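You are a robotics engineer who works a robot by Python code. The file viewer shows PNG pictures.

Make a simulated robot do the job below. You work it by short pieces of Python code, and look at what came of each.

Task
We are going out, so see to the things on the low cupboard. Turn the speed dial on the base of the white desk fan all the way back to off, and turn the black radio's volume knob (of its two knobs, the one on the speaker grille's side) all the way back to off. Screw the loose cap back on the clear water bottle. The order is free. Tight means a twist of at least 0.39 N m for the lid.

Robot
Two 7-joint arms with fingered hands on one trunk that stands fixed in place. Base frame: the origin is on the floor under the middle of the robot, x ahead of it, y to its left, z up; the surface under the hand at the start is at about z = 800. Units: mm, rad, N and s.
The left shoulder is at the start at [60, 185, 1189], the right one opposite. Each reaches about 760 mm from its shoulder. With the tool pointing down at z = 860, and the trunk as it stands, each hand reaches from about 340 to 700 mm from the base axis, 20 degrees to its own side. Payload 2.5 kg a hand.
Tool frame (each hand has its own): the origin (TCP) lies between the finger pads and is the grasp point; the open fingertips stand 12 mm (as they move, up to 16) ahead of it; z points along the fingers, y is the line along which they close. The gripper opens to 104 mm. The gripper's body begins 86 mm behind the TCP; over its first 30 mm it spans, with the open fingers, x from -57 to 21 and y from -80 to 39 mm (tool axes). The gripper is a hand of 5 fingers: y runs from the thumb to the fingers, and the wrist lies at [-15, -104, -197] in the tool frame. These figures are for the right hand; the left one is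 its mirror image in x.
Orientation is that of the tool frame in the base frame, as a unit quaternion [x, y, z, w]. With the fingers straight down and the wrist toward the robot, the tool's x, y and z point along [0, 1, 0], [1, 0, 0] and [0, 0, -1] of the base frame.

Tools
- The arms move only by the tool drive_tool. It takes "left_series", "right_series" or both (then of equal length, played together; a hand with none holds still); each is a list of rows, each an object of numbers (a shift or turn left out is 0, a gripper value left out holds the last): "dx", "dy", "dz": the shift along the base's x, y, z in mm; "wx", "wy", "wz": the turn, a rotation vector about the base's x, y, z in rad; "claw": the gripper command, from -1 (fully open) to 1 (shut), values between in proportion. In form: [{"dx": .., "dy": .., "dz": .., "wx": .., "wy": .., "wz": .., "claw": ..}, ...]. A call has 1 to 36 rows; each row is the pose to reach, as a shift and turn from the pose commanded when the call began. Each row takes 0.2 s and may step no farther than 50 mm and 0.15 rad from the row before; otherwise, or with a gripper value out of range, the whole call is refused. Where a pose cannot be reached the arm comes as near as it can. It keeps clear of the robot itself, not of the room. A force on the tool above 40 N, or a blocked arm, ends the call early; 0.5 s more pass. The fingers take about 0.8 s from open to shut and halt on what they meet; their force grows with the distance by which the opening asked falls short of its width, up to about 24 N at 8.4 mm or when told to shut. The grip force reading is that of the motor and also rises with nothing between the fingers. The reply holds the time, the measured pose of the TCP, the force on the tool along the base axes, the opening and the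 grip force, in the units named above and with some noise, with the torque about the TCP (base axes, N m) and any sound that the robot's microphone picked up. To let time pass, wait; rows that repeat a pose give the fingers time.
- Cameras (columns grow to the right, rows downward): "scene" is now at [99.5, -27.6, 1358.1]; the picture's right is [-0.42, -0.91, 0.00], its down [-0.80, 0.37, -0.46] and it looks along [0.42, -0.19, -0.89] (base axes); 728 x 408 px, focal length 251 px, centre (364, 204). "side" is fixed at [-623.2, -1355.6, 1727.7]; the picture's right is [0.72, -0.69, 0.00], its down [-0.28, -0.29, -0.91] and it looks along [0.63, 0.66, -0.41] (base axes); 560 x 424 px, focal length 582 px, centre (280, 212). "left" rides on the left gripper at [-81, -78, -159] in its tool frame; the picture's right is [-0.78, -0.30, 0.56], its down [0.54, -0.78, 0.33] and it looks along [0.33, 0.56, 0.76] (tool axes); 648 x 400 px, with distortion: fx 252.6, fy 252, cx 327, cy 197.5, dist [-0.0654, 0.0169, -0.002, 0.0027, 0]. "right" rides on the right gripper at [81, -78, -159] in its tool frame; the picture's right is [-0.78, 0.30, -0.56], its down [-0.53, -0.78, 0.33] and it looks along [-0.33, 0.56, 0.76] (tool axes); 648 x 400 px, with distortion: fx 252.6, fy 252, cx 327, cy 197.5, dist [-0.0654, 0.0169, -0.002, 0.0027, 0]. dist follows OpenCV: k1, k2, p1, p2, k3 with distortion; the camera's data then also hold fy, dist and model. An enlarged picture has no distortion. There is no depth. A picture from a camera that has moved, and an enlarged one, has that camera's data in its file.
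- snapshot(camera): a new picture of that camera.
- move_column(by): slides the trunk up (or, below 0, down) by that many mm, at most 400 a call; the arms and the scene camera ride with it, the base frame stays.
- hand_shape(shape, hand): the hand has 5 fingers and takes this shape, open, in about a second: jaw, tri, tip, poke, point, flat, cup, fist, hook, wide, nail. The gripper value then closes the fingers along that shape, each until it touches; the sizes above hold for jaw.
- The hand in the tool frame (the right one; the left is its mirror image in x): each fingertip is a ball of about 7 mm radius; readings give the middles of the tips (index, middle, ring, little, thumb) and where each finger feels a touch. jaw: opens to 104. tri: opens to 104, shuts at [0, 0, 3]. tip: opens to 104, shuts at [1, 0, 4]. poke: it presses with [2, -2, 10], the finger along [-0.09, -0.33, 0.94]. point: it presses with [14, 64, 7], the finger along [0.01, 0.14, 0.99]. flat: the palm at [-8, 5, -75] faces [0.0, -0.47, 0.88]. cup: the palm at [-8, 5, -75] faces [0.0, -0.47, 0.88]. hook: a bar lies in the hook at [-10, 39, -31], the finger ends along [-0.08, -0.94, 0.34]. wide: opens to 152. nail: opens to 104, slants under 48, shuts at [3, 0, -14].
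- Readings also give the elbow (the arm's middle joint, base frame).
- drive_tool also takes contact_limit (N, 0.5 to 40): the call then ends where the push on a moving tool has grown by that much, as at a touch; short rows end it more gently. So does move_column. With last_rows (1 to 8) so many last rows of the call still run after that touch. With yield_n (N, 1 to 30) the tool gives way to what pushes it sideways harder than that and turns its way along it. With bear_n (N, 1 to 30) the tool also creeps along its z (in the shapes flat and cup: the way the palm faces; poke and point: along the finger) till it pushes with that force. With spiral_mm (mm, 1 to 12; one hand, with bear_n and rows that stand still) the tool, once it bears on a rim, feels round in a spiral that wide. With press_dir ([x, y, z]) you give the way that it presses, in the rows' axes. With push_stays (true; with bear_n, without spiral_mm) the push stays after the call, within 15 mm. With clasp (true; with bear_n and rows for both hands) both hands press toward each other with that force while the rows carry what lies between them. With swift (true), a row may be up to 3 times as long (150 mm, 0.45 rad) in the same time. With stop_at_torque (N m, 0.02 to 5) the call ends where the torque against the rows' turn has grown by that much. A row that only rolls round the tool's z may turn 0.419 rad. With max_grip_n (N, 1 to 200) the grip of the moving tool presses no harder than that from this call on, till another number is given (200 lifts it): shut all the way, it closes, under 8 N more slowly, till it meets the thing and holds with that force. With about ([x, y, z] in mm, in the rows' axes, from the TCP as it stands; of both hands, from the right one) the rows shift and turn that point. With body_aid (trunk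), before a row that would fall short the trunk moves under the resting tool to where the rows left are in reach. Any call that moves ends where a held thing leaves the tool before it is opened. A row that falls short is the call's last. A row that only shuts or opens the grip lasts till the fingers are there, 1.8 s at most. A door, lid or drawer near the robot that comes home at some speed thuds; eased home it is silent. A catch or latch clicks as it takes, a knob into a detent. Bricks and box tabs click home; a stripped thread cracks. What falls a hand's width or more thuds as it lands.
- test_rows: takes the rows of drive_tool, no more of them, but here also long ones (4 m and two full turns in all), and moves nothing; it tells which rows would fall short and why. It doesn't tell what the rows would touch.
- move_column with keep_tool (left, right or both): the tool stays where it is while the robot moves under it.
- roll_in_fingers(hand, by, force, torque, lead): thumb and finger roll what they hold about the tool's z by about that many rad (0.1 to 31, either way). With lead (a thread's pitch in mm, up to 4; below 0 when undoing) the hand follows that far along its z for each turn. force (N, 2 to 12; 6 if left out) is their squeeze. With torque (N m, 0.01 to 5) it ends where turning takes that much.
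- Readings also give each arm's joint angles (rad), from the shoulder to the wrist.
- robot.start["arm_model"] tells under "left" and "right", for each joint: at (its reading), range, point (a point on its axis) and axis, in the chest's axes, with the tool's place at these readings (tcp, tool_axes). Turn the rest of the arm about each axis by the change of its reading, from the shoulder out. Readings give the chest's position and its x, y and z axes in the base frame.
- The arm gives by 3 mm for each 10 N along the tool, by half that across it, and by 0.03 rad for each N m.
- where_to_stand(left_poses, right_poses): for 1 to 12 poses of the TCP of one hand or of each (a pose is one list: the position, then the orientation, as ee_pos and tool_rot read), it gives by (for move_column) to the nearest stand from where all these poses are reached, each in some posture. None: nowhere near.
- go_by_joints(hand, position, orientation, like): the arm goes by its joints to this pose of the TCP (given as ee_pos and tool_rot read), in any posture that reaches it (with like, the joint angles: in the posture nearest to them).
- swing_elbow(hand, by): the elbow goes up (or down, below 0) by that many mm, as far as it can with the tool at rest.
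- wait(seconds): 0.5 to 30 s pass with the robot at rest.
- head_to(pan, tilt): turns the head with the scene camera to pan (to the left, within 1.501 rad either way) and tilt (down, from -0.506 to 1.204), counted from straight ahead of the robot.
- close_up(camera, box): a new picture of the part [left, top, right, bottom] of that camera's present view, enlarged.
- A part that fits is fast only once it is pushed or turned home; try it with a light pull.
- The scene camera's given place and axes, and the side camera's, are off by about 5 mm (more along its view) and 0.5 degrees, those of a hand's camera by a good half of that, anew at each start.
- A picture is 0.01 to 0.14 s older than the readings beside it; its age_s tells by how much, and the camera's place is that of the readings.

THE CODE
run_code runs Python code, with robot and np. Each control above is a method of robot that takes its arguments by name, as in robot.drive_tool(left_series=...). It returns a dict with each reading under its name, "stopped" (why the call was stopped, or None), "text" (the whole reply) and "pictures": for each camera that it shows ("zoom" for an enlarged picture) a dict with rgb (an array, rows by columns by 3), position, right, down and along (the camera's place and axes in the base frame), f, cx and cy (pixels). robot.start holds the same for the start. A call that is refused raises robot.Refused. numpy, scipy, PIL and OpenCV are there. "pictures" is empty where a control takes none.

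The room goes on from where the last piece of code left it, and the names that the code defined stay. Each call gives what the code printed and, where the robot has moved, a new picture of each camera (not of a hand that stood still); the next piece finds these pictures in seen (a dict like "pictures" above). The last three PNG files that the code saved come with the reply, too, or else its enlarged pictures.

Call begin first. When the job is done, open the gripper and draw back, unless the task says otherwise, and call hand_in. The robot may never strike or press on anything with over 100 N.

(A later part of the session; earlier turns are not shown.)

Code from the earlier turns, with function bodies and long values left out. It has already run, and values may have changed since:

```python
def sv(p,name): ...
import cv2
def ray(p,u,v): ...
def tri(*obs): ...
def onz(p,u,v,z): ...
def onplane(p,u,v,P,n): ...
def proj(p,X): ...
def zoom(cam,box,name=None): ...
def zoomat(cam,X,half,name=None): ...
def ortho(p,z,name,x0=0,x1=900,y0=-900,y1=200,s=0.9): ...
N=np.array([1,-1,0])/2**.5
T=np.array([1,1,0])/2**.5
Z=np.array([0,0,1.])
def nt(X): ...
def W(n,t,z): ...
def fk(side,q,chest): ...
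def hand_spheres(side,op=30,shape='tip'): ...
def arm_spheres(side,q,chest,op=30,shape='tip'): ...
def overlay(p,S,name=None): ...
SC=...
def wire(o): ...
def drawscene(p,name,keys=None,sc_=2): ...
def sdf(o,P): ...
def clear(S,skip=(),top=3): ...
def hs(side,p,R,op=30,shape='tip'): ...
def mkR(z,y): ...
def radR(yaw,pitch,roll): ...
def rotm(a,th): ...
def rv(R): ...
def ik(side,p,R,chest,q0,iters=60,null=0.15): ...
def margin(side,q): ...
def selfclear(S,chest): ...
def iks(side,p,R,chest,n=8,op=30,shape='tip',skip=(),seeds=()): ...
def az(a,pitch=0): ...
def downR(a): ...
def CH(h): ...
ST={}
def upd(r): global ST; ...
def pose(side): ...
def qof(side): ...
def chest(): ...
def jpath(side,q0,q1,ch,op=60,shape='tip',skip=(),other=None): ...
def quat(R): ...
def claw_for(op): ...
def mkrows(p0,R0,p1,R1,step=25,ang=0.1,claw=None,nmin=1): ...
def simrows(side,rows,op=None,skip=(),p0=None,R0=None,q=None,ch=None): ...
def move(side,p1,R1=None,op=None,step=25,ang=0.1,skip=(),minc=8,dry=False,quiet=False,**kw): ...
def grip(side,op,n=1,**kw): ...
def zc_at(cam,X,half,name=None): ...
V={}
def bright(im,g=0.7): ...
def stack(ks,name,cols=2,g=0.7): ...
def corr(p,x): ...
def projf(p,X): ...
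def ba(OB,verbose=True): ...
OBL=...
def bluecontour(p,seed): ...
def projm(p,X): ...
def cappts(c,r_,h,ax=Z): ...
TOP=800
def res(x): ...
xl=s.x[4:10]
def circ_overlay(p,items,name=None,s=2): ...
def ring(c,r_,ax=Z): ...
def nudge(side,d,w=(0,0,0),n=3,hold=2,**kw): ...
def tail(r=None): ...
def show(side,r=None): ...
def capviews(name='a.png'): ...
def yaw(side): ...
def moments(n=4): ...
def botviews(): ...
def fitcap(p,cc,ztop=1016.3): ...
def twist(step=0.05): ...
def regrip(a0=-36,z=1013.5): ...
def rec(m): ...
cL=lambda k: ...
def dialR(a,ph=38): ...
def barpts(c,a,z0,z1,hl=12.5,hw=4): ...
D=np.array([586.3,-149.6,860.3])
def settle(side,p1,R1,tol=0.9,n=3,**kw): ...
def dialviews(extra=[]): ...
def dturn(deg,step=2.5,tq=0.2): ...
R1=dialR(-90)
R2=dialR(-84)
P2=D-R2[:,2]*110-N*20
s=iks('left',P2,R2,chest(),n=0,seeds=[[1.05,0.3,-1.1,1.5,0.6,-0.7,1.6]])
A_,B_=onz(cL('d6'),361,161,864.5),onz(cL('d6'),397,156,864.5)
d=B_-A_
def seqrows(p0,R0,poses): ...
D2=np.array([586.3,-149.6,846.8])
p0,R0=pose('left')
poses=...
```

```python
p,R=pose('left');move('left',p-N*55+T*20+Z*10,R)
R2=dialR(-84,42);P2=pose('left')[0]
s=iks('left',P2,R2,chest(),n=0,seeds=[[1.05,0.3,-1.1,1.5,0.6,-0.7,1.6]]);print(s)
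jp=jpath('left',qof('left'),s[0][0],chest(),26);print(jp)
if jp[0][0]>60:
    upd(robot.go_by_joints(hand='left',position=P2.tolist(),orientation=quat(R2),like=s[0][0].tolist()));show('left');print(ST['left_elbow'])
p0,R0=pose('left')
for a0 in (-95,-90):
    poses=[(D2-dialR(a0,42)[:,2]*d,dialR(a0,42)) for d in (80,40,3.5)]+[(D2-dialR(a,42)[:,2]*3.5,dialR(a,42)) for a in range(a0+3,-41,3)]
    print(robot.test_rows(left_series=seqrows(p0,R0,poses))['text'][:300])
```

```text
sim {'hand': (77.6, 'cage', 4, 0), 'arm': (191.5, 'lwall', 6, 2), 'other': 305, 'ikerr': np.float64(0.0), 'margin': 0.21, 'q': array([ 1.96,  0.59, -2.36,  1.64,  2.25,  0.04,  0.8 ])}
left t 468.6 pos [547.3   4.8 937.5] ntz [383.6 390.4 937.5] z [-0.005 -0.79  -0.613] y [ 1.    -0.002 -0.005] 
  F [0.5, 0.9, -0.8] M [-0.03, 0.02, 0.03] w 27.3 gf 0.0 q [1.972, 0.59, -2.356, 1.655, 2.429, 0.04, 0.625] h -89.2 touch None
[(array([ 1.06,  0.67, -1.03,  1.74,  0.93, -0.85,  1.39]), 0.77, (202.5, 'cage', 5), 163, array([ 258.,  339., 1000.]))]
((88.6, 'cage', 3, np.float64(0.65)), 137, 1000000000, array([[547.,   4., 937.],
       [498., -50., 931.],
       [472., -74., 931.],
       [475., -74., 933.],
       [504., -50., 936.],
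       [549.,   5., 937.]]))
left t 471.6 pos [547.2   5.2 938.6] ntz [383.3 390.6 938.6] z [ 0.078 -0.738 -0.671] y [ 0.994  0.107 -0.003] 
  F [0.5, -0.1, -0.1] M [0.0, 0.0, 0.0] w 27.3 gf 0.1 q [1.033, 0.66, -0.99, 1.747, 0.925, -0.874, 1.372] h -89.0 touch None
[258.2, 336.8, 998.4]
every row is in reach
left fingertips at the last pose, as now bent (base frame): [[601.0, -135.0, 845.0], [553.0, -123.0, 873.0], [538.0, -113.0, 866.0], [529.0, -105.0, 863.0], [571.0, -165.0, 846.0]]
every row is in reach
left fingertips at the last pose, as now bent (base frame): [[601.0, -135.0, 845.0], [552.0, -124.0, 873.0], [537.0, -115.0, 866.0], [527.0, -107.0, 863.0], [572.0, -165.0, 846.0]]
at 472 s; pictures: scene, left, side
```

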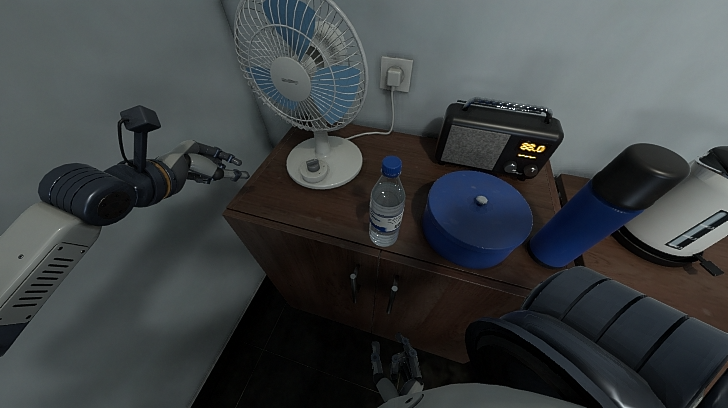

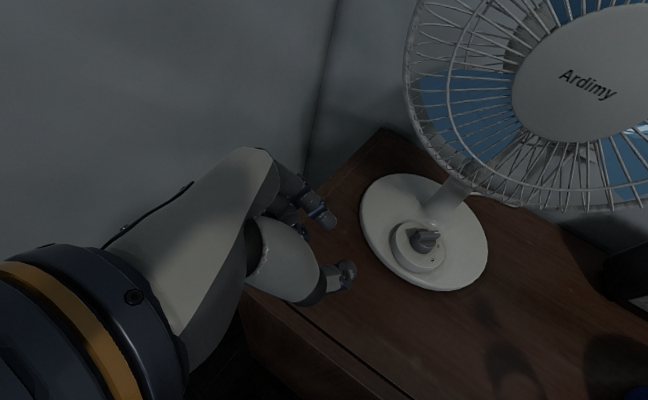

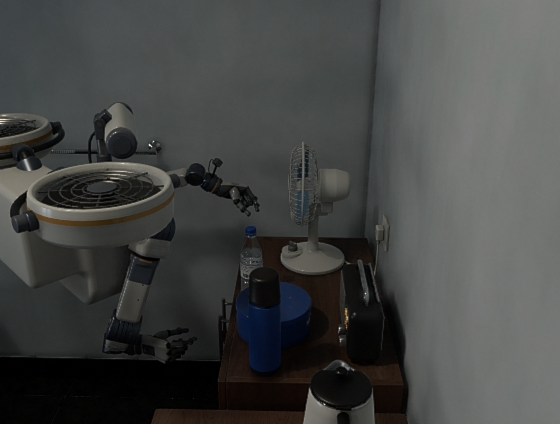

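```python
D2=np.array([586.6,-149.2,847.5]);R=dialR(-94,42)
move('left',D2-R[:,2]*80,R,op=44,skip=('dial',),quiet=True)
move('left',D2-R[:,2]*30+Z*3,R,step=10,skip=('dial',))
V['d6']=zc_at('left',D2,42)
print(onz(cL('d6'),324,200,847.5))
circ_overlay(cL('d6'),[ring(np.r_[D2[:2],838.8],14.7),ring(np.r_[D2[:2],852.8],14.7),barpts(D2[:2],-92,852.8,864.5,14.3,4.3)],'a.png')
```

```text
sim {'hand': (21.8, 'fanring', 4, 4), 'arm': (136.3, 'cage', 6, 4), 'other': 286, 'ikerr': np.float64(0.0), 'margin': 0.57, 'q': array([ 1.09,  0.17, -1.12,  1.1 ,  1.05, -0.64,  1.  ])}
left t 476.7 pos [ 589.6 -130.6  869.8] ntz [509.3 324.6 869.8] z [-0.053 -0.739 -0.671] y [ 0.997 -0.075  0.004] 
  F [-0.3, -0.1, -0.8] M [-0.02, -0.03, -0.04] w 42.9 gf 0.0 q [1.082, 0.15, -1.101, 1.086, 1.044, -0.648, 0.974] h -89.0 touch None
[ 585.3 -146.6  847.5]
at 477 s; pictures: scene, left, side, a.png
```

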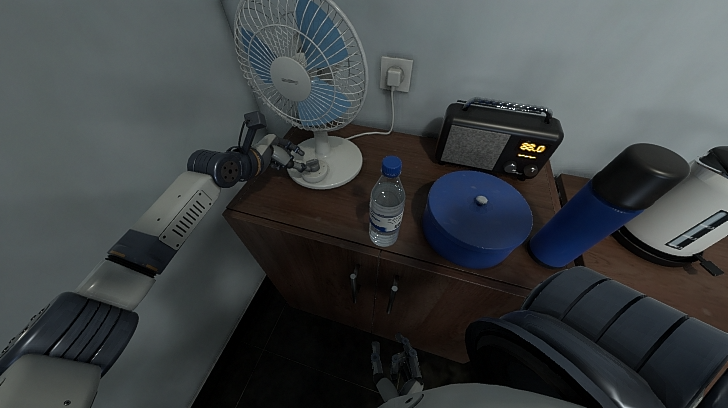

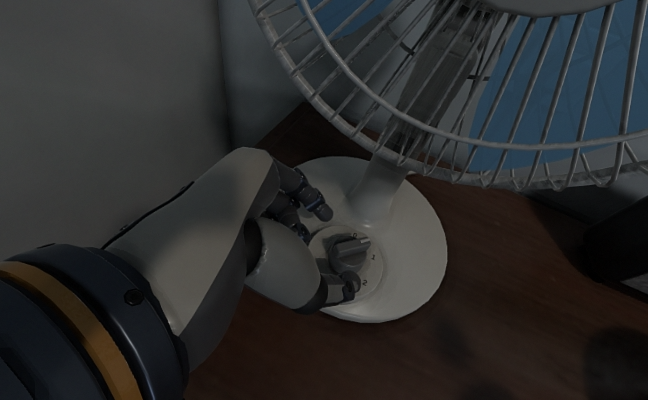

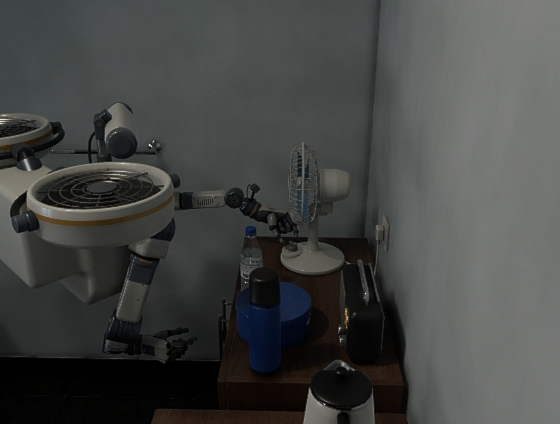

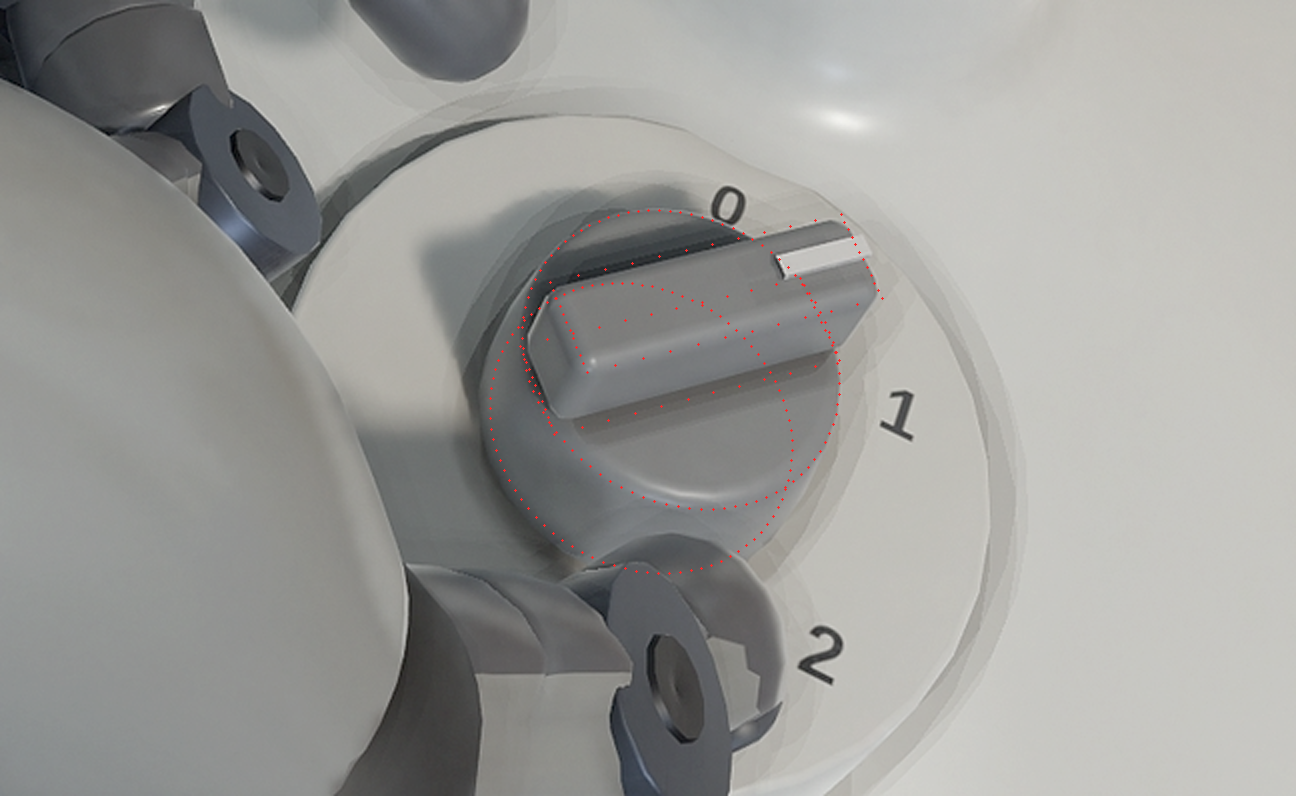

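```python
D=D2.copy()
move('left',D-R[:,2]*3.5+Z*0.7,R,step=3,skip=('dial','fanring'),contact_limit=2.5)
settle('left',D-R[:,2]*3.5,R,contact_limit=2.5)
upd(robot.drive_tool(left_series=[{'claw':1.0}]*3,max_grip_n=10));show('left');print(ST['left_fingertips'])
dturn(20,tq=0.15)
V['d6']=zc_at('left',D,45)
if not ST['stopped']: dturn(18,step=2,tq=0.12)
dialviews(['d6'])
```

```text
sim {'hand': (22.7, 'fanbase', 3, 8), 'arm': (123.5, 'cage', 6, 8), 'other': 282, 'ikerr': np.float64(0.0), 'margin': 0.5, 'q': array([ 1.08,  0.1 , -1.17,  1.01,  1.04, -0.57,  1.  ])}
left t 481.1 pos [ 587.5 -144.9  850.3] ntz [517.9 313.  850.3] z [-0.053 -0.736 -0.674] y [ 0.998 -0.068 -0.004] 
  F [-0.9, -0.2, 0.2] M [-0.02, -0.02, 0.03] w 42.9 gf 0.0 q [1.058, 0.096, -1.115, 1.03, 0.997, -0.613, 0.997] h -89.0 touch None
settle err [-0.4  0.1  0.4]
left t 485.7 pos [ 587.  -146.8  849.3] ntz [518.9 311.3 849.3] z [-0.053 -0.739 -0.671] y [ 0.997 -0.075  0.004] 
  F [-0.54, -0.27, 0.06] M [0.04, 0.04, 0.01] w 27.0 gf 9.7 q [1.056, 0.086, -1.114, 1.011, 1.014, -0.599, 0.967] h -89.0 touch [[-0.5, 15.7, 2.8], None, None, None, [-0.1, -13.9, 3.1]]
[[0.7, 19.6, 4.6], [8.1, -3.9, -54.7], [24.9, -6.9, -62.2], [35.8, -8.5, -67.9], [-0.1, -20.1, 1.8]]
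az -74.2 tip mid err [-0.4 -0.4  0.2]
left t 487.6 pos [ 585.5 -147.1  850. ] ntz [518. 310. 850.] z [ 0.203 -0.715 -0.668] y [0.962 0.272 0.001] 
  F [-1.2, -0.9, 0.0] M [0.04, 0.0, -0.03] w 26.0 gf 10.0 q [0.922, 0.037, -1.052, 1.23, 0.269, -0.836, 1.693] h -88.5 touch [[0.3, 15.2, 4.8], None, None, None, [0.6, -14.3, 3.1]]
  clear [(15.5, 'fanring', 3), (27.3, 'fanbase', 3)]
az -56.4 tip mid err [-0.1 -0.5  0.3]
left t 490.0 pos [ 585.1 -147.5  850.1] ntz [518.  309.4 850.1] z [ 0.409 -0.619 -0.671] y [ 0.832  0.554 -0.003] 
  F [0.6, -0.9, 0.3] M [-0.02, 0.02, 0.02] w 25.7 gf 9.8 q [0.967, -0.058, -1.196, 1.223, 0.012, -1.117, 2.159] h -88.8 touch [[-0.5, 16.3, 3.7], None, None, None, [0.4, -14.3, 2.8]]
  clear [(15.7, 'fanring', 3), (29.5, 'fanbase', 3)]
at 491 s; pictures: scene, left, side, a.png
```

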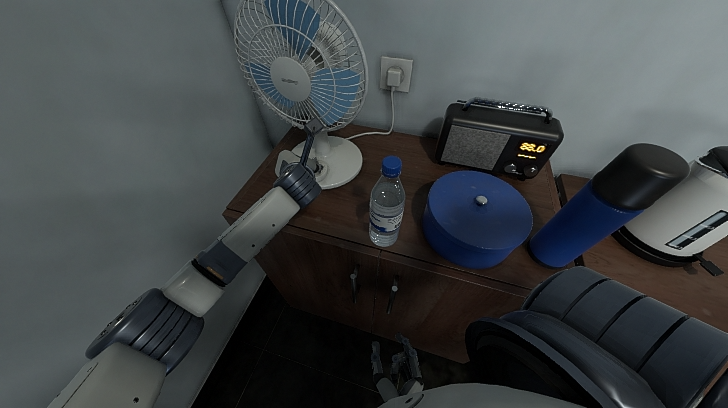

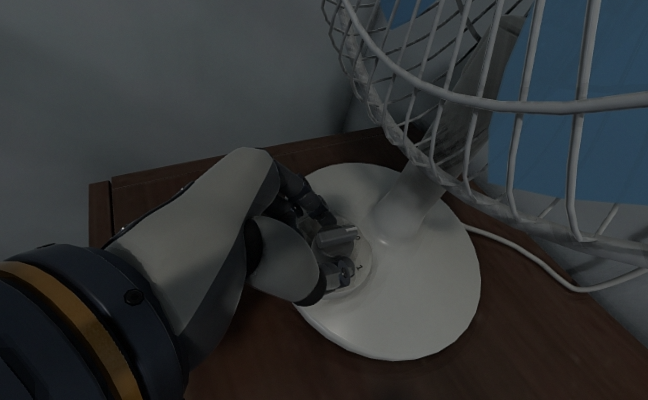

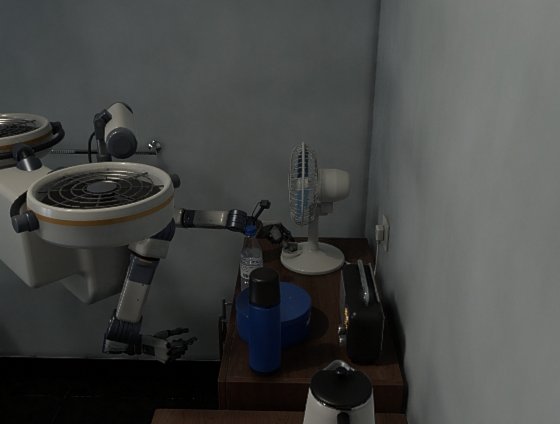

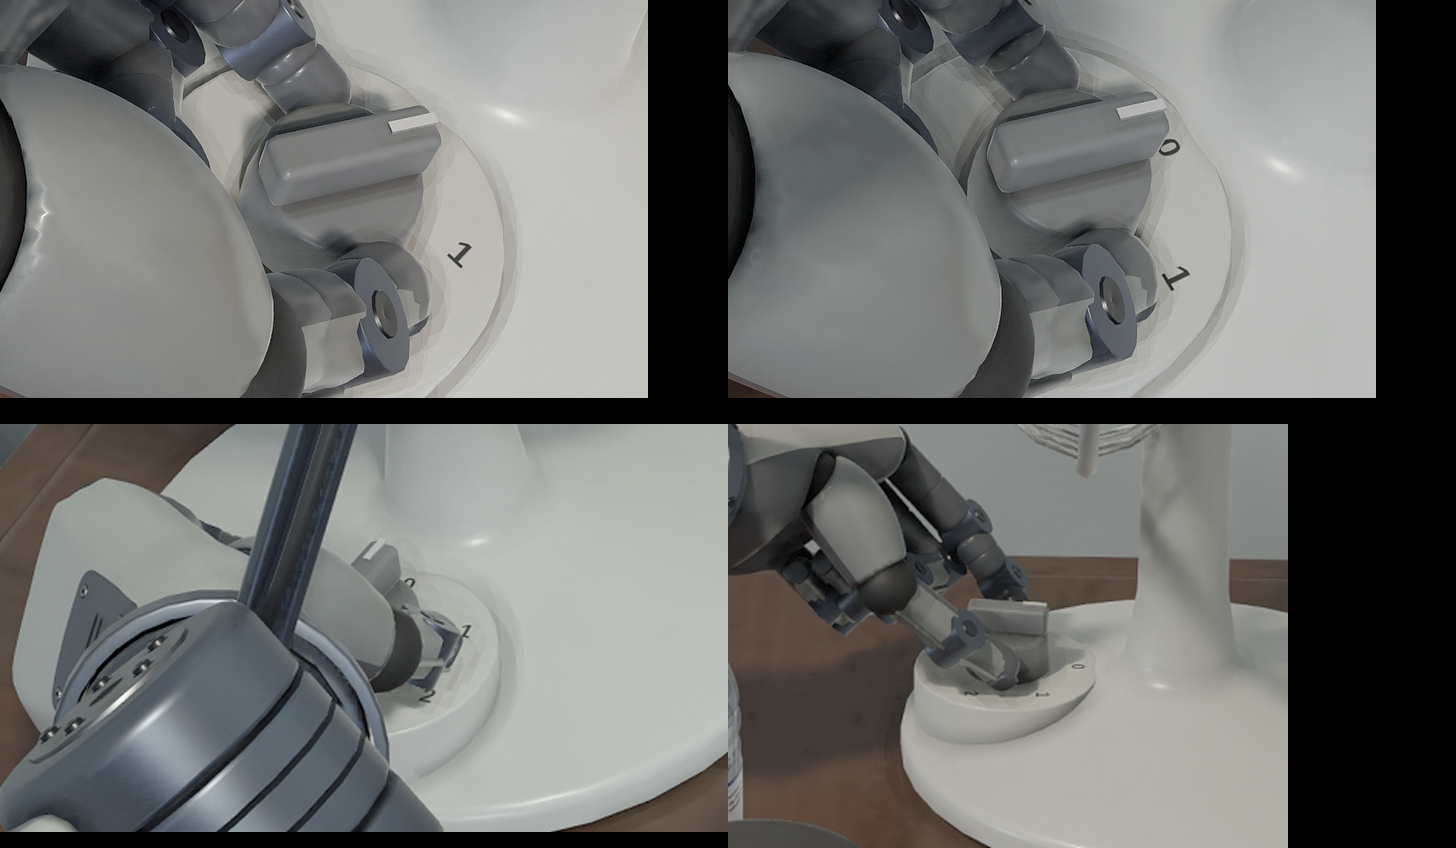

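```python
def baraz(p,name=None):
    im=np.asarray(p['rgb']).astype(float).mean(2);cp=corr(p,xl)
    return cp
grip('left',42,n=2)
dturn(-24,step=4,tq=0.2)
settle('left',D-pose('left')[1][:,2]*3.5,pose('left')[1],contact_limit=2.5)
upd(robot.drive_tool(left_series=[{'claw':1.0}]*3,max_grip_n=10));show('left')
ims=[]
for i in range(6):
    p,R=pose('left');rows=[{'wz':float(np.radians(a))} for a in (2,4,5,5)]
    upd(robot.drive_tool(left_series=rows,about=(R[:,2]*3.5).tolist(),stop_at_torque=0.15));tail();m0=ST['left_moment'][2]
    m=moments(3)[0];print(round(yaw('left')-90,1),m0,m,ST['left_mean force'])
    V['e%d'%i]=zc_at('left',D,45);ims.append('e%d'%i)
    if m[2]<-0.09: break
stack(ims,'a.png',cols=3)
```

```text
az -80.0 tip mid err [-0.5 -0.5 -0.3]
left t 495.5 pos [ 585.6 -147.2  849.6] ntz [518.2 310.  849.6] z [ 0.129 -0.727 -0.675] y [0.985 0.174 0.   ] 
  F [0.5, -0.2, -0.2] M [-0.03, 0.0, -0.02] w 42.1 gf 0.0 q [1.063, 0.11, -1.246, 1.194, 0.494, -0.705, 1.691] h -90.0 touch None
  clear [(15.1, 'fanring', 3), (24.8, 'fanbase', 3)]
settle err [0.5 0.5 0.3]
left t 497.4 pos [ 585.7 -146.8  849.6] ntz [518.  310.3 849.6] z [ 0.129 -0.729 -0.672] y [ 0.984  0.175 -0.001] 
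  F [0.05, 0.04, 0.16] M [0.0, 0.01, -0.01] w 25.5 gf 9.3 q [1.063, 0.11, -1.244, 1.196, 0.49, -0.707, 1.695] h -90.0 touch [[-0.4, 15.7, 3.9], None, None, None, [0.1, -13.5, 3.1]]
["left joints allow a turn about the tool's z of: [1.396, -1.222]"]
-75.6 -0.07 [-0.013  0.01  -0.103] [-0.11, -0.26, 0.22]
at 500 s; pictures: scene, left, side, a.png
```

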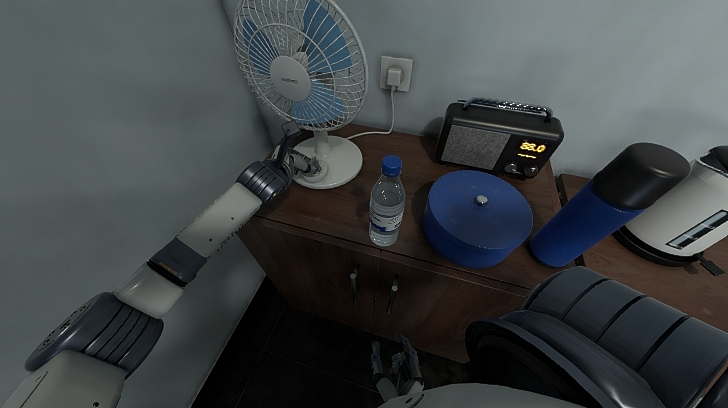

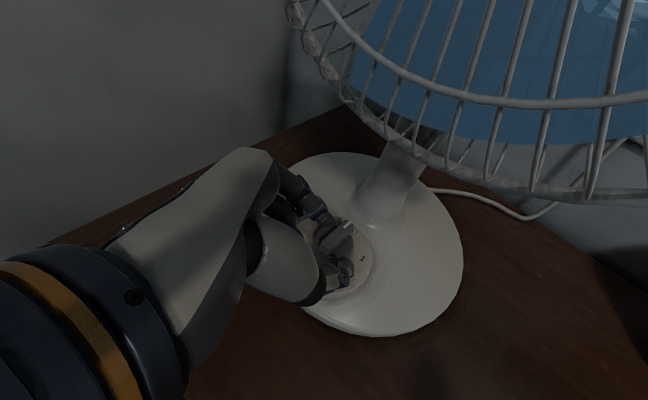

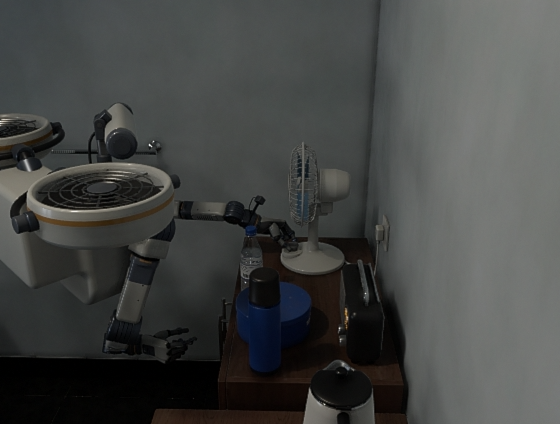

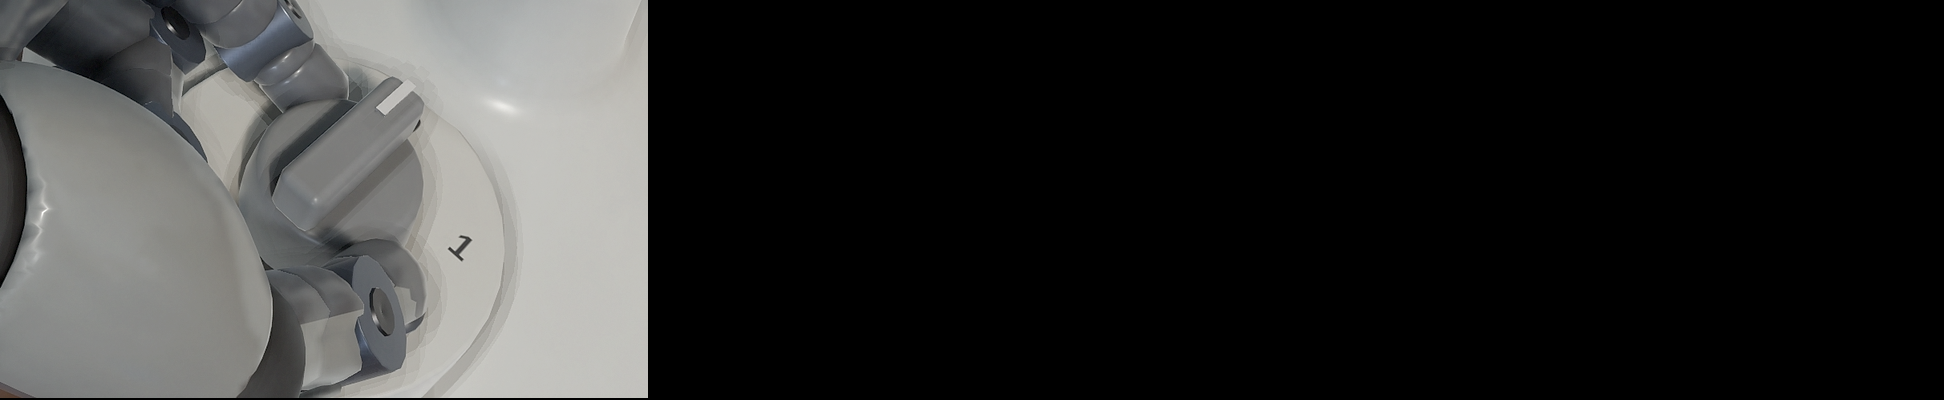

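```python
def markaz(p):
    im=np.asarray(p['rgb']).astype(float).mean(2);cp=corr(p,xl)
    # top-down rectified view at the bar's top
    s=8;xs=np.arange(22,-22,-1/s);Yg,Xg=np.meshgrid(xs,xs)
    P=np.stack([D[0]+Xg,D[1]+Yg,np.full_like(Xg,865.)],-1).reshape(-1,3);uv=projm(cp,P).astype(np.float32)
    o=cv2.remap(np.asarray(p['rgb']).astype(np.uint8),uv[:,0].reshape(Xg.shape),uv[:,1].reshape(Xg.shape),cv2.INTER_CUBIC)
    g=o.astype(float).mean(2);r_=np.hypot(Xg,Yg);m=(r_<13)&(r_>5)
    a=np.degrees(np.arctan2(Yg,Xg));m&=(a>-110)&(a<0)
    thr=g[m].max()*0.9;mm=m&(g>thr);w=np.array([Xg[mm].mean(),Yg[mm].mean()])
    return round(float(np.degrees(np.arctan2(w[1],w[0]))),1),o
a,o0=markaz(V['e0']);print('mark az',a);ims=[o0]
for i in range(4):
    p,R=pose('left');rows=[{'wz':float(np.radians(a))} for a in (2,4,4)]
    upd(robot.drive_tool(left_series=rows,about=(R[:,2]*3.5).tolist(),stop_at_torque=0.15));tail();m0=ST['left_moment'][2]
    m=moments(3)[0];V['e']=zc_at('left',D,45);a,o=markaz(V['e']);ims.append(o)
    print(round(yaw('left')-90,1),m0,m,ST['left_mean force'],'mark az',a)
    if m[2]<-0.2: break
stack(ims,'a.png',cols=5)
```

```text
mark az -37.4
["left joints allow a turn about the tool's z of: [1.571, -1.222]"]
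-71.5 -0.18 [-0.01  -0.013 -0.197] [-0.01, -0.76, 0.59] mark az -38.9
["left joints allow a turn about the tool's z of: [1.745, -1.222]"]
-67.4 -0.12 [ 0.01 -0.04 -0.1 ] [1.23, -2.28, 0.26] mark az -38.1
["left joints allow a turn about the tool's z of: [1.92, -1.222]"]
-63.2 -0.16 [-0.03  0.01 -0.15] [1.83, -3.12, 0.06] mark az -34.4
["left joints allow a turn about the tool's z of: [2.094, -0.873]"]
-59.1 -0.12 [ 0.003 -0.05  -0.107] [2.48, -2.0, 0.38] mark az -37.0
at 509 s; pictures: scene, left, side, a.png
```

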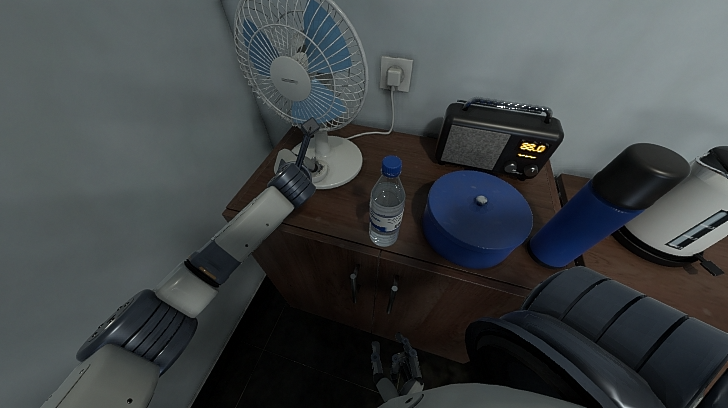

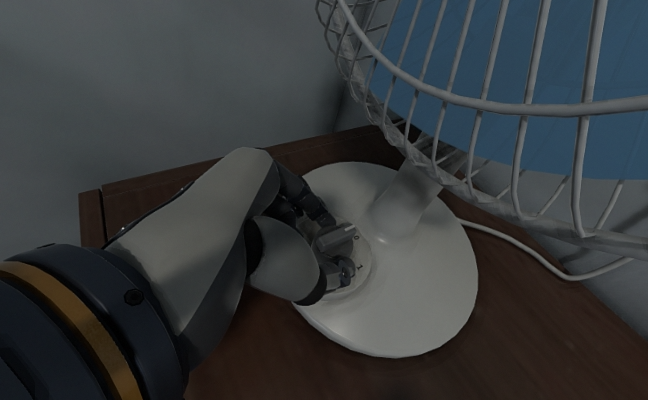

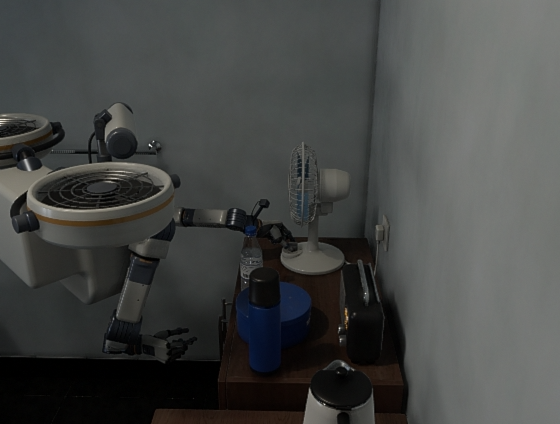

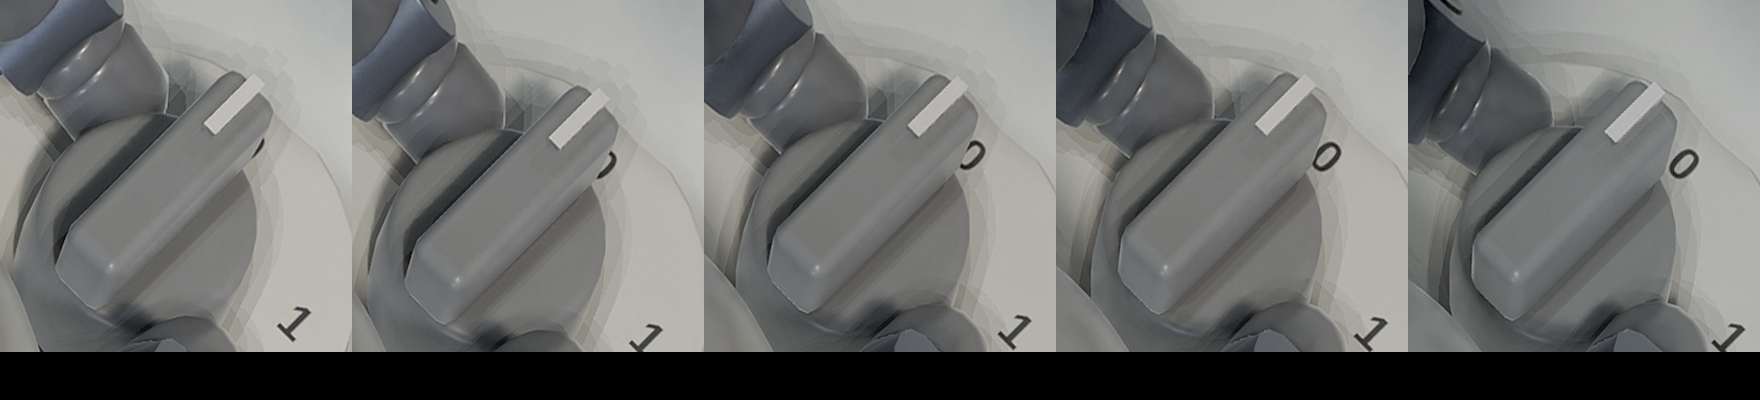

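```python
grip('left',44,n=2);show('left')
p,R=pose('left');move('left',p-R[:,2]*30+Z*4,R,step=6,skip=('dial','fanring'),contact_limit=3,quiet=True)
R2=dialR(-85,42);move('left',W(385,385,945),R2,step=20)
upd(robot.wait(seconds=10))
V['d7']=zc_at('scene',D,22);V['d6']=zc_at('left',D,34)
f1=zc_at('scene',W(540,307,1050),80);upd(robot.wait(seconds=2));f2=zc_at('scene',W(540,307,1050),80);tail()
stack(['d7','d6',f1['rgb'],f2['rgb']],'a.png')
```

```text
left t 510.7 pos [ 585.3 -148.8  849.3] ntz [519.1 308.7 849.3] z [ 0.381 -0.638 -0.67 ] y [ 0.858  0.514 -0.002] 
  F [0.7, -0.46, 0.22] M [0.0, -0.02, 0.02] w 42.2 gf 0.1 q [0.972, -0.031, -1.197, 1.241, 0.052, -1.077, 2.115] h -89.3 touch None
  sim {'hand': (26.0, 'dial', 4, 0), 'arm': (118.9, 'bottle', 6, 0), 'other': 283, 'ikerr': np.float64(0.0), 'margin': 0.54, 'q': array([ 1.06,  0.66, -1.  ,  1.75,  0.95, -0.88,  1.36])}
left t 514.4 pos [ 5.437e+02 -6.000e-01  9.468e+02] ntz [384.9 384.  946.8] z [ 0.063 -0.738 -0.672] y [0.997 0.082 0.004] 
  F [0.5, -0.8, 0.0] M [-0.01, 0.0, -0.01] w 42.2 gf 0.0 q [1.105, 0.674, -1.058, 1.751, 0.963, -0.853, 1.388] h -90.5 touch None
[]
at 526 s; pictures: scene, left, side, a.png
```

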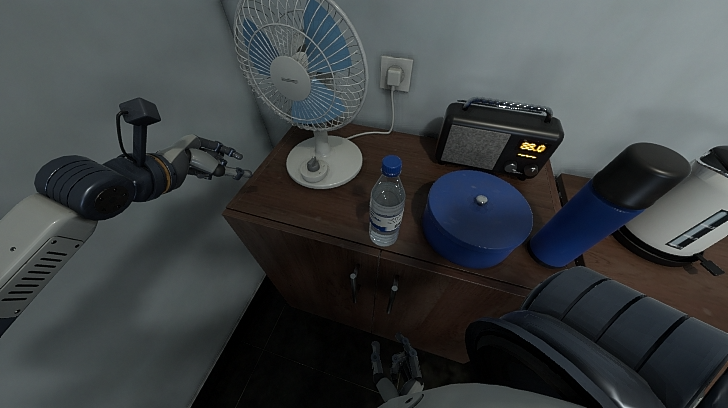

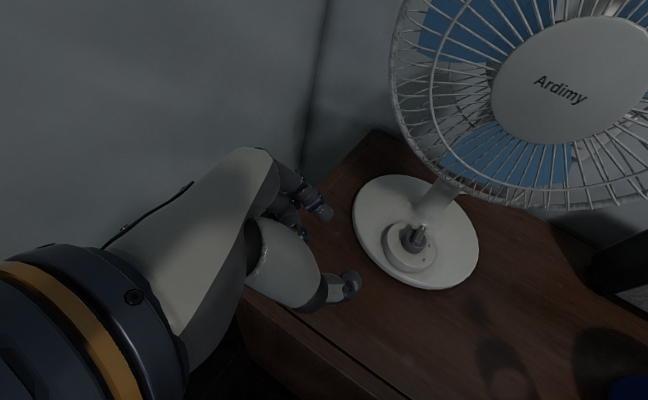

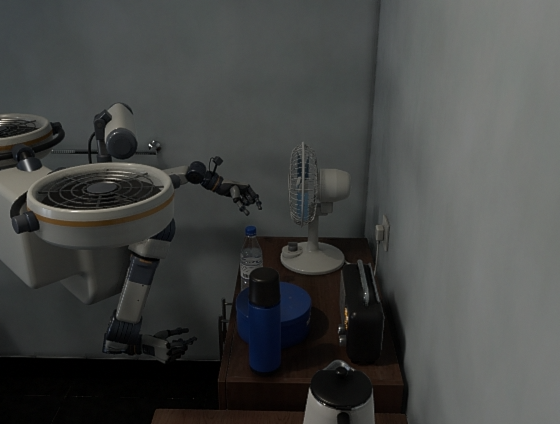

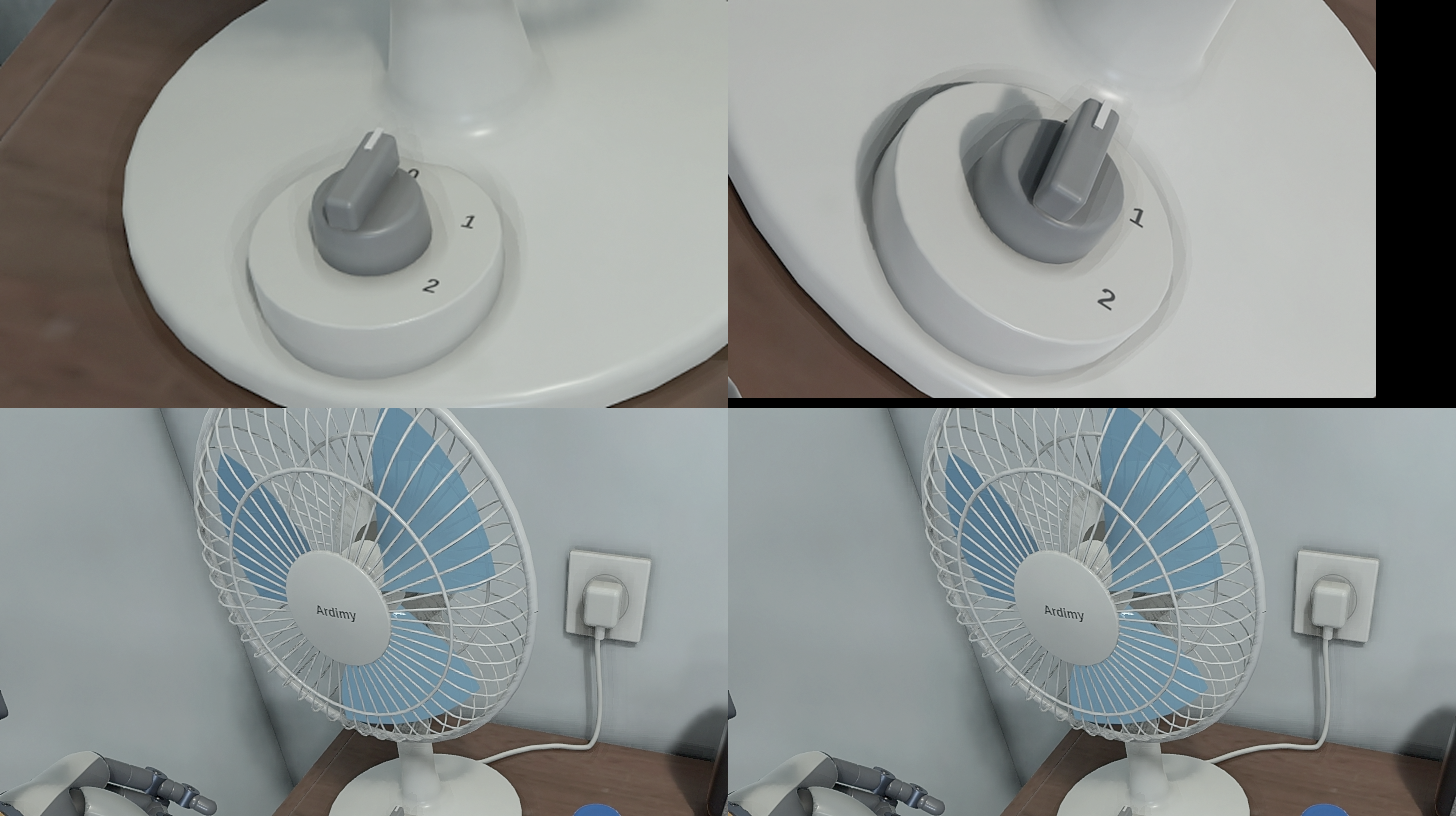

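```python
Kc=W(640,-190,855)
V['k4']=zc_at('scene',Kc,20);V['k5']=zc_at('side',Kc,18)
print('tmark',[nt(tri(*[(cL(k),u,v) for k,u,v in OBL[m]])[0]) for m in('tmark','vmark','dot','bar5')])
def knobpts(c,r_,dep): return np.vstack([ring(c,r_,N),ring(c+N*dep,r_,N)])
KV=W(637,-166,855);KT=W(637,-215,855)
ims=[circ_overlay(p_,[knobpts(KV,14,15),knobpts(KT,14,15)],s=1) for p_ in (cL('k1'),cL('k2'),V['k4'],V['k5'])]
stack(ims,'a.png',g=1);stack(['k4','k5'],'b.png',g=0.55)
```

```text
tmark [array([ 645.1, -215. ,  858.2]), array([ 642.4, -173.7,  849.9]), array([ 665.2, -177.3,  877.9]), array([ 662.4, -206.8,  882.3])]
at 526 s; pictures: a.png, b.png
```

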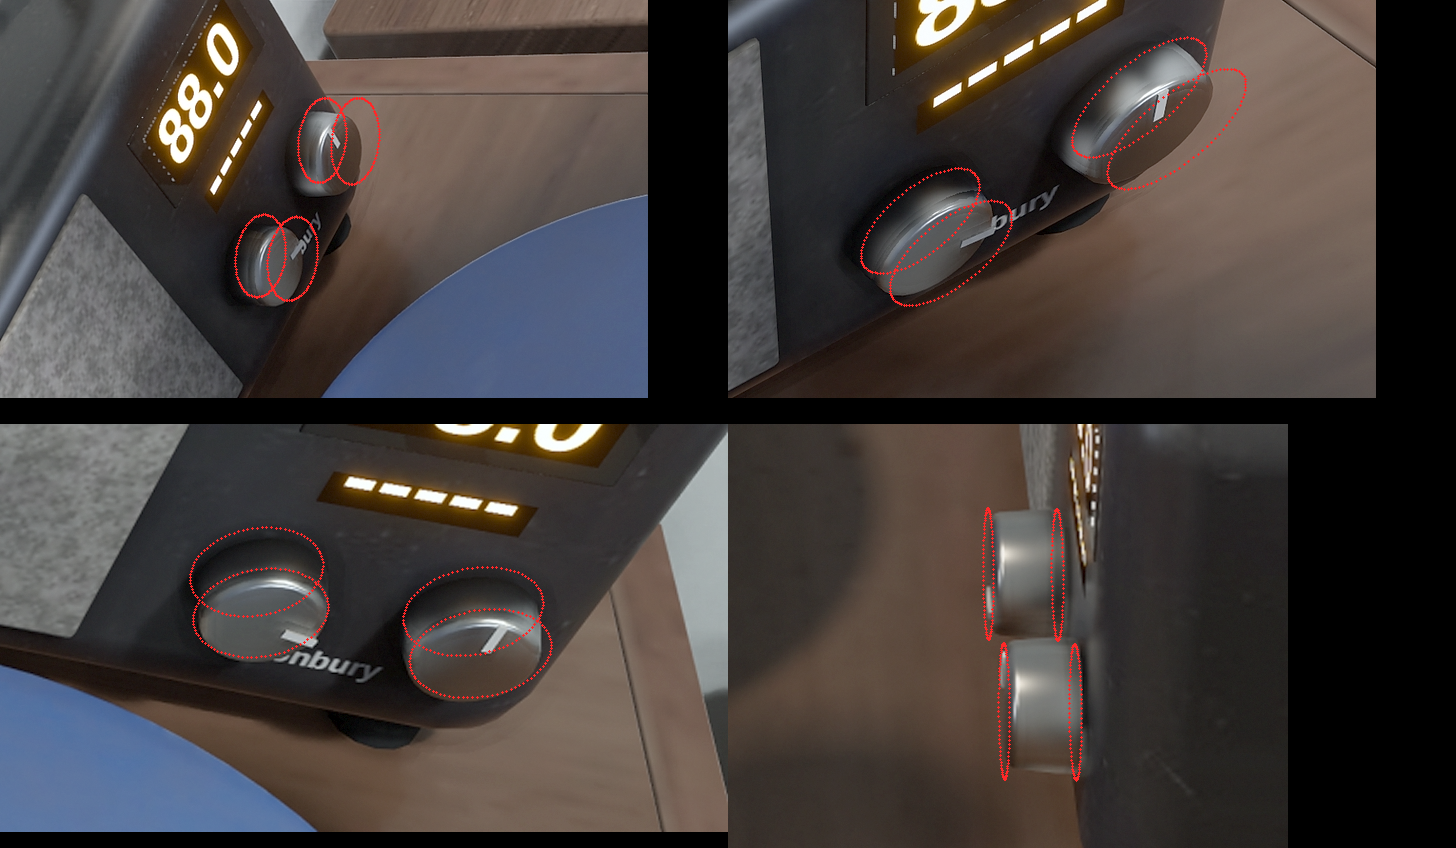

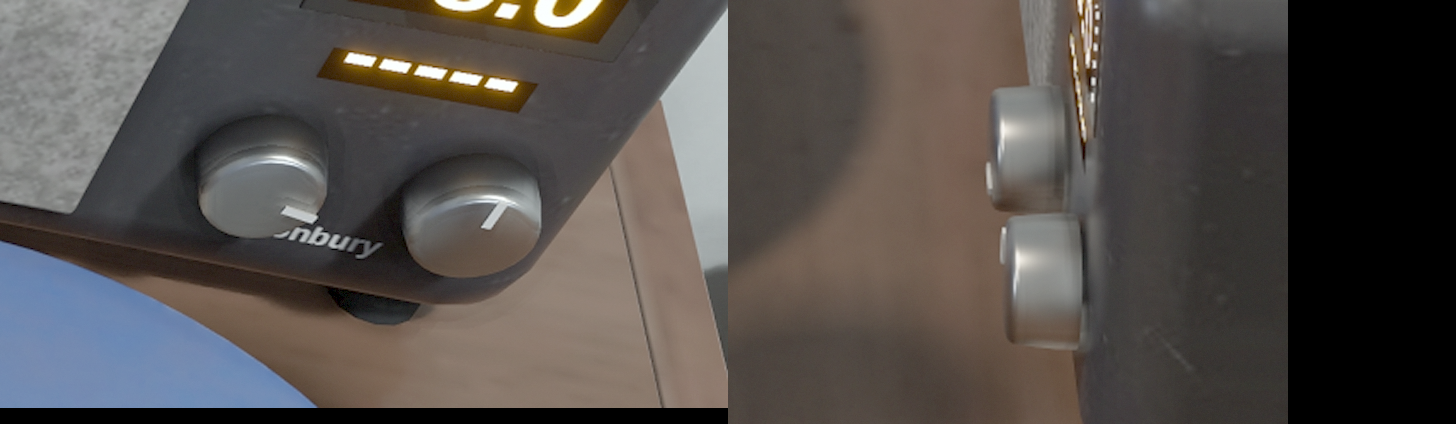

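```python
KV=W(641,-165,856);KT=W(641,-211.5,856)
SC['radio']=('box',658,742,-243,10,TOP,958);SC['tune']=('cyln',641,658,-211.5,856,13.5)
SC['pot']=('cyl',470,-81,100,TOP,884);SC['flask']=('cyl',454,-254,38,TOP,1066)
KG=KV+N*6
def knobR(psi,al,be=0,side='right'):
    ps=np.radians(psi);y=np.cos(ps)*(-T)+np.sin(ps)*Z;u=np.cos(ps+np.pi/2)*(-T)+np.sin(ps+np.pi/2)*Z
    z=np.cos(np.radians(al))*N-np.sin(np.radians(al))*u
    R=mkR(z,y);return R@rotm([1,0,0],np.radians(be))
for be in (-8,0,8):
  for al in (30,40,50,60):
    o=[]
    for psi in range(-80,71,10):
        R=knobR(psi,al,be);H=hs('right',KG-R[:,2]*3.5,R,34);c=clear(H,skip=('radio',),top=1)[0];c2=clear(H[H[:,4]!=4],top=1)[0];c=min(c,c2)
        o.append('%d%s%d'%(c[0],c[1][0] if c[1]!='top' else 'T',c[2]))
    print(be,al,' '.join('%6s'%x for x in o))
print('     ',' '.join('%6d'%x for x in range(-80,71,10)))
```

```text
-8 30  -17f0   -1f0   -1p1   -4p1   -8p1  -12p1  -15p1  -18p1  -23p1  -27p1  -44p0  -63p0  -80p0  -66p0  -49p0  -60T0
-8 40  -17f0   -7f0    6t4    4t4    1t4    0t4   -1t4   -4p1   -8p1  -13p1  -24p0  -43p0  -66p0  -71p0  -60p0  -52T0
-8 50   -1f0    1f0    2t4    0t4    0t4   -2t4   -2t4    0t4    1t4    2p1   -6p0  -27p0  -49p0  -51p0  -52p0  -48p0
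-8 60    3t3   -1t3   -2t4   -3t4   -3t4   -3t4   -2t4    0t4    1t4    3t4    5t4  -12p0  -30p0  -29p0  -29p0  -38T0
0 30  -33f0  -20f0   -3f0   -2p1   -5p1   -8p1  -11p1  -15p1  -18p1  -24p0  -32p0  -47p0  -65p0  -81p0  -69p0  -55p0
0 40  -29f0  -24f0  -13f0    2t4    0t4   -1t4   -2t4   -2t4   -3p1   -6p1  -11p0  -27p0  -45p0  -68p0  -81p0  -62p0
0 50   -7f0   -9f0   -6f0   -1t4   -2t4   -2t4   -3t4   -2t4    0t4    1t4    3t4  -10p0  -30p0  -53p0  -60p0  -61p0
0 60    5t3    1t3   -3t3   -4t4   -5t4   -5t4   -5t4   -2t4    0t4    1t4    3t4    4p0  -17p0  -36p0  -35p0  -36p0
8 30  -46f0  -36f0  -22f0   -7f0   -3p1   -7p1  -10p1  -13p1  -14p1  -19p0  -33p0  -38p0  -46p0  -62p0  -80p0  -76p0
8 40  -37f0  -37f0  -30f0  -17f0   -1t4   -3t4   -3t4   -3t4   -2t4   -1p1   -5p1  -12p0  -28p0  -44p0  -66p0  -80p0
8 50   -8f0  -14f0  -16f0  -11f0   -4t4   -5t4   -5t4   -5t4   -2t4    0t4    2t4    5t4  -11p0  -30p0  -53p0  -66p0
8 60    9t3    2t3   -1t3   -6t3   -7t4   -8t4   -8t4   -6t4   -2t4    1t4    2t4    4t4    1p0  -19p0  -41p0  -39p0
         -80    -70    -60    -50    -40    -30    -20    -10      0     10     20     30     40     50     60     70
at 526 s; pictures: none, as the robot has not moved
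```

```python
move('left',W(300,400,960),R2,quiet=True)
for s_ in ('left','right'):
    print(s_,[clear(arm_spheres(s_,qof(s_),chest()+Z*d,36),top=1) for d in (0,100,200,300,380)])
upd(robot.move_column(by=390));show('left');show('right')
ims=[];HP={}
for sh in ('poke','point'):
    upd(robot.hand_shape(shape=sh,hand='right'));print(sh,ST['right_fingertips'],ST['right_grip_width'])
    p,R=pose('right')
    HP[sh]=[zc_at('side',p-R[:,2]*50,50),zc_at('scene',p-R[:,2]*30,60),zc_at('right',p-R[:,2]*20,130)]
    ims+=[x['rgb'] for x in HP[sh]]
stack(ims,'a.png',cols=3)
```

```text
left [[(154.2, 'top', 4)], [(179.7, 'cage', 4)], [(183.9, 'cage', 4)], [(202.1, 'lwall', 8)], [(202.1, 'lwall', 8)]]
right [[(58.7, 'handles', 4)], [(65.2, 'handles', 4)], [(128.7, 'handles', 3)], [(150.6, 'bottle', 4)], [(167.4, 'neck', 4)]]
left t 533.1 pos [ 494.8   70.6 1348.6] ntz [ 300.   399.8 1348.6] z [ 0.065 -0.741 -0.668] y [0.996 0.086 0.002] 
  F [0.7, 0.1, -1.0] M [0.02, 0.05, 0.01] w 42.2 gf 0.0 q [1.047, 1.011, -0.998, 2.004, 1.134, -0.801, 1.349] h 298.6 touch None
right t 533.1 pos [ 174.7 -131.4 1080.9] ntz [ 216.4   30.6 1080.9] z [ 0.984 -0.177 -0.001] y [-0.177 -0.984  0.   ] 
  F [-0.3, -0.6, -0.3] M [0.02, 0.01, 0.02] w 35.6 gf 0.0 q [-0.461, 0.049, -1.009, 1.148, 1.443, 1.969, 0.733] h 298.6 touch None
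poke [[1.6, 5.5, 5.2], [-8.6, -3.1, -43.6], [-24.5, -7.2, -52.1], [-39.0, -8.8, -54.6], [10.2, 0.3, -39.2]] 0.0
point [[13.7, 67.8, -1.7], [-10.7, -7.8, -51.2], [-24.8, -10.2, -60.2], [-38.4, -10.7, -62.1], [18.6, 33.5, -27.1]] 0.0
at 536 s; pictures: scene, right, left, side
```

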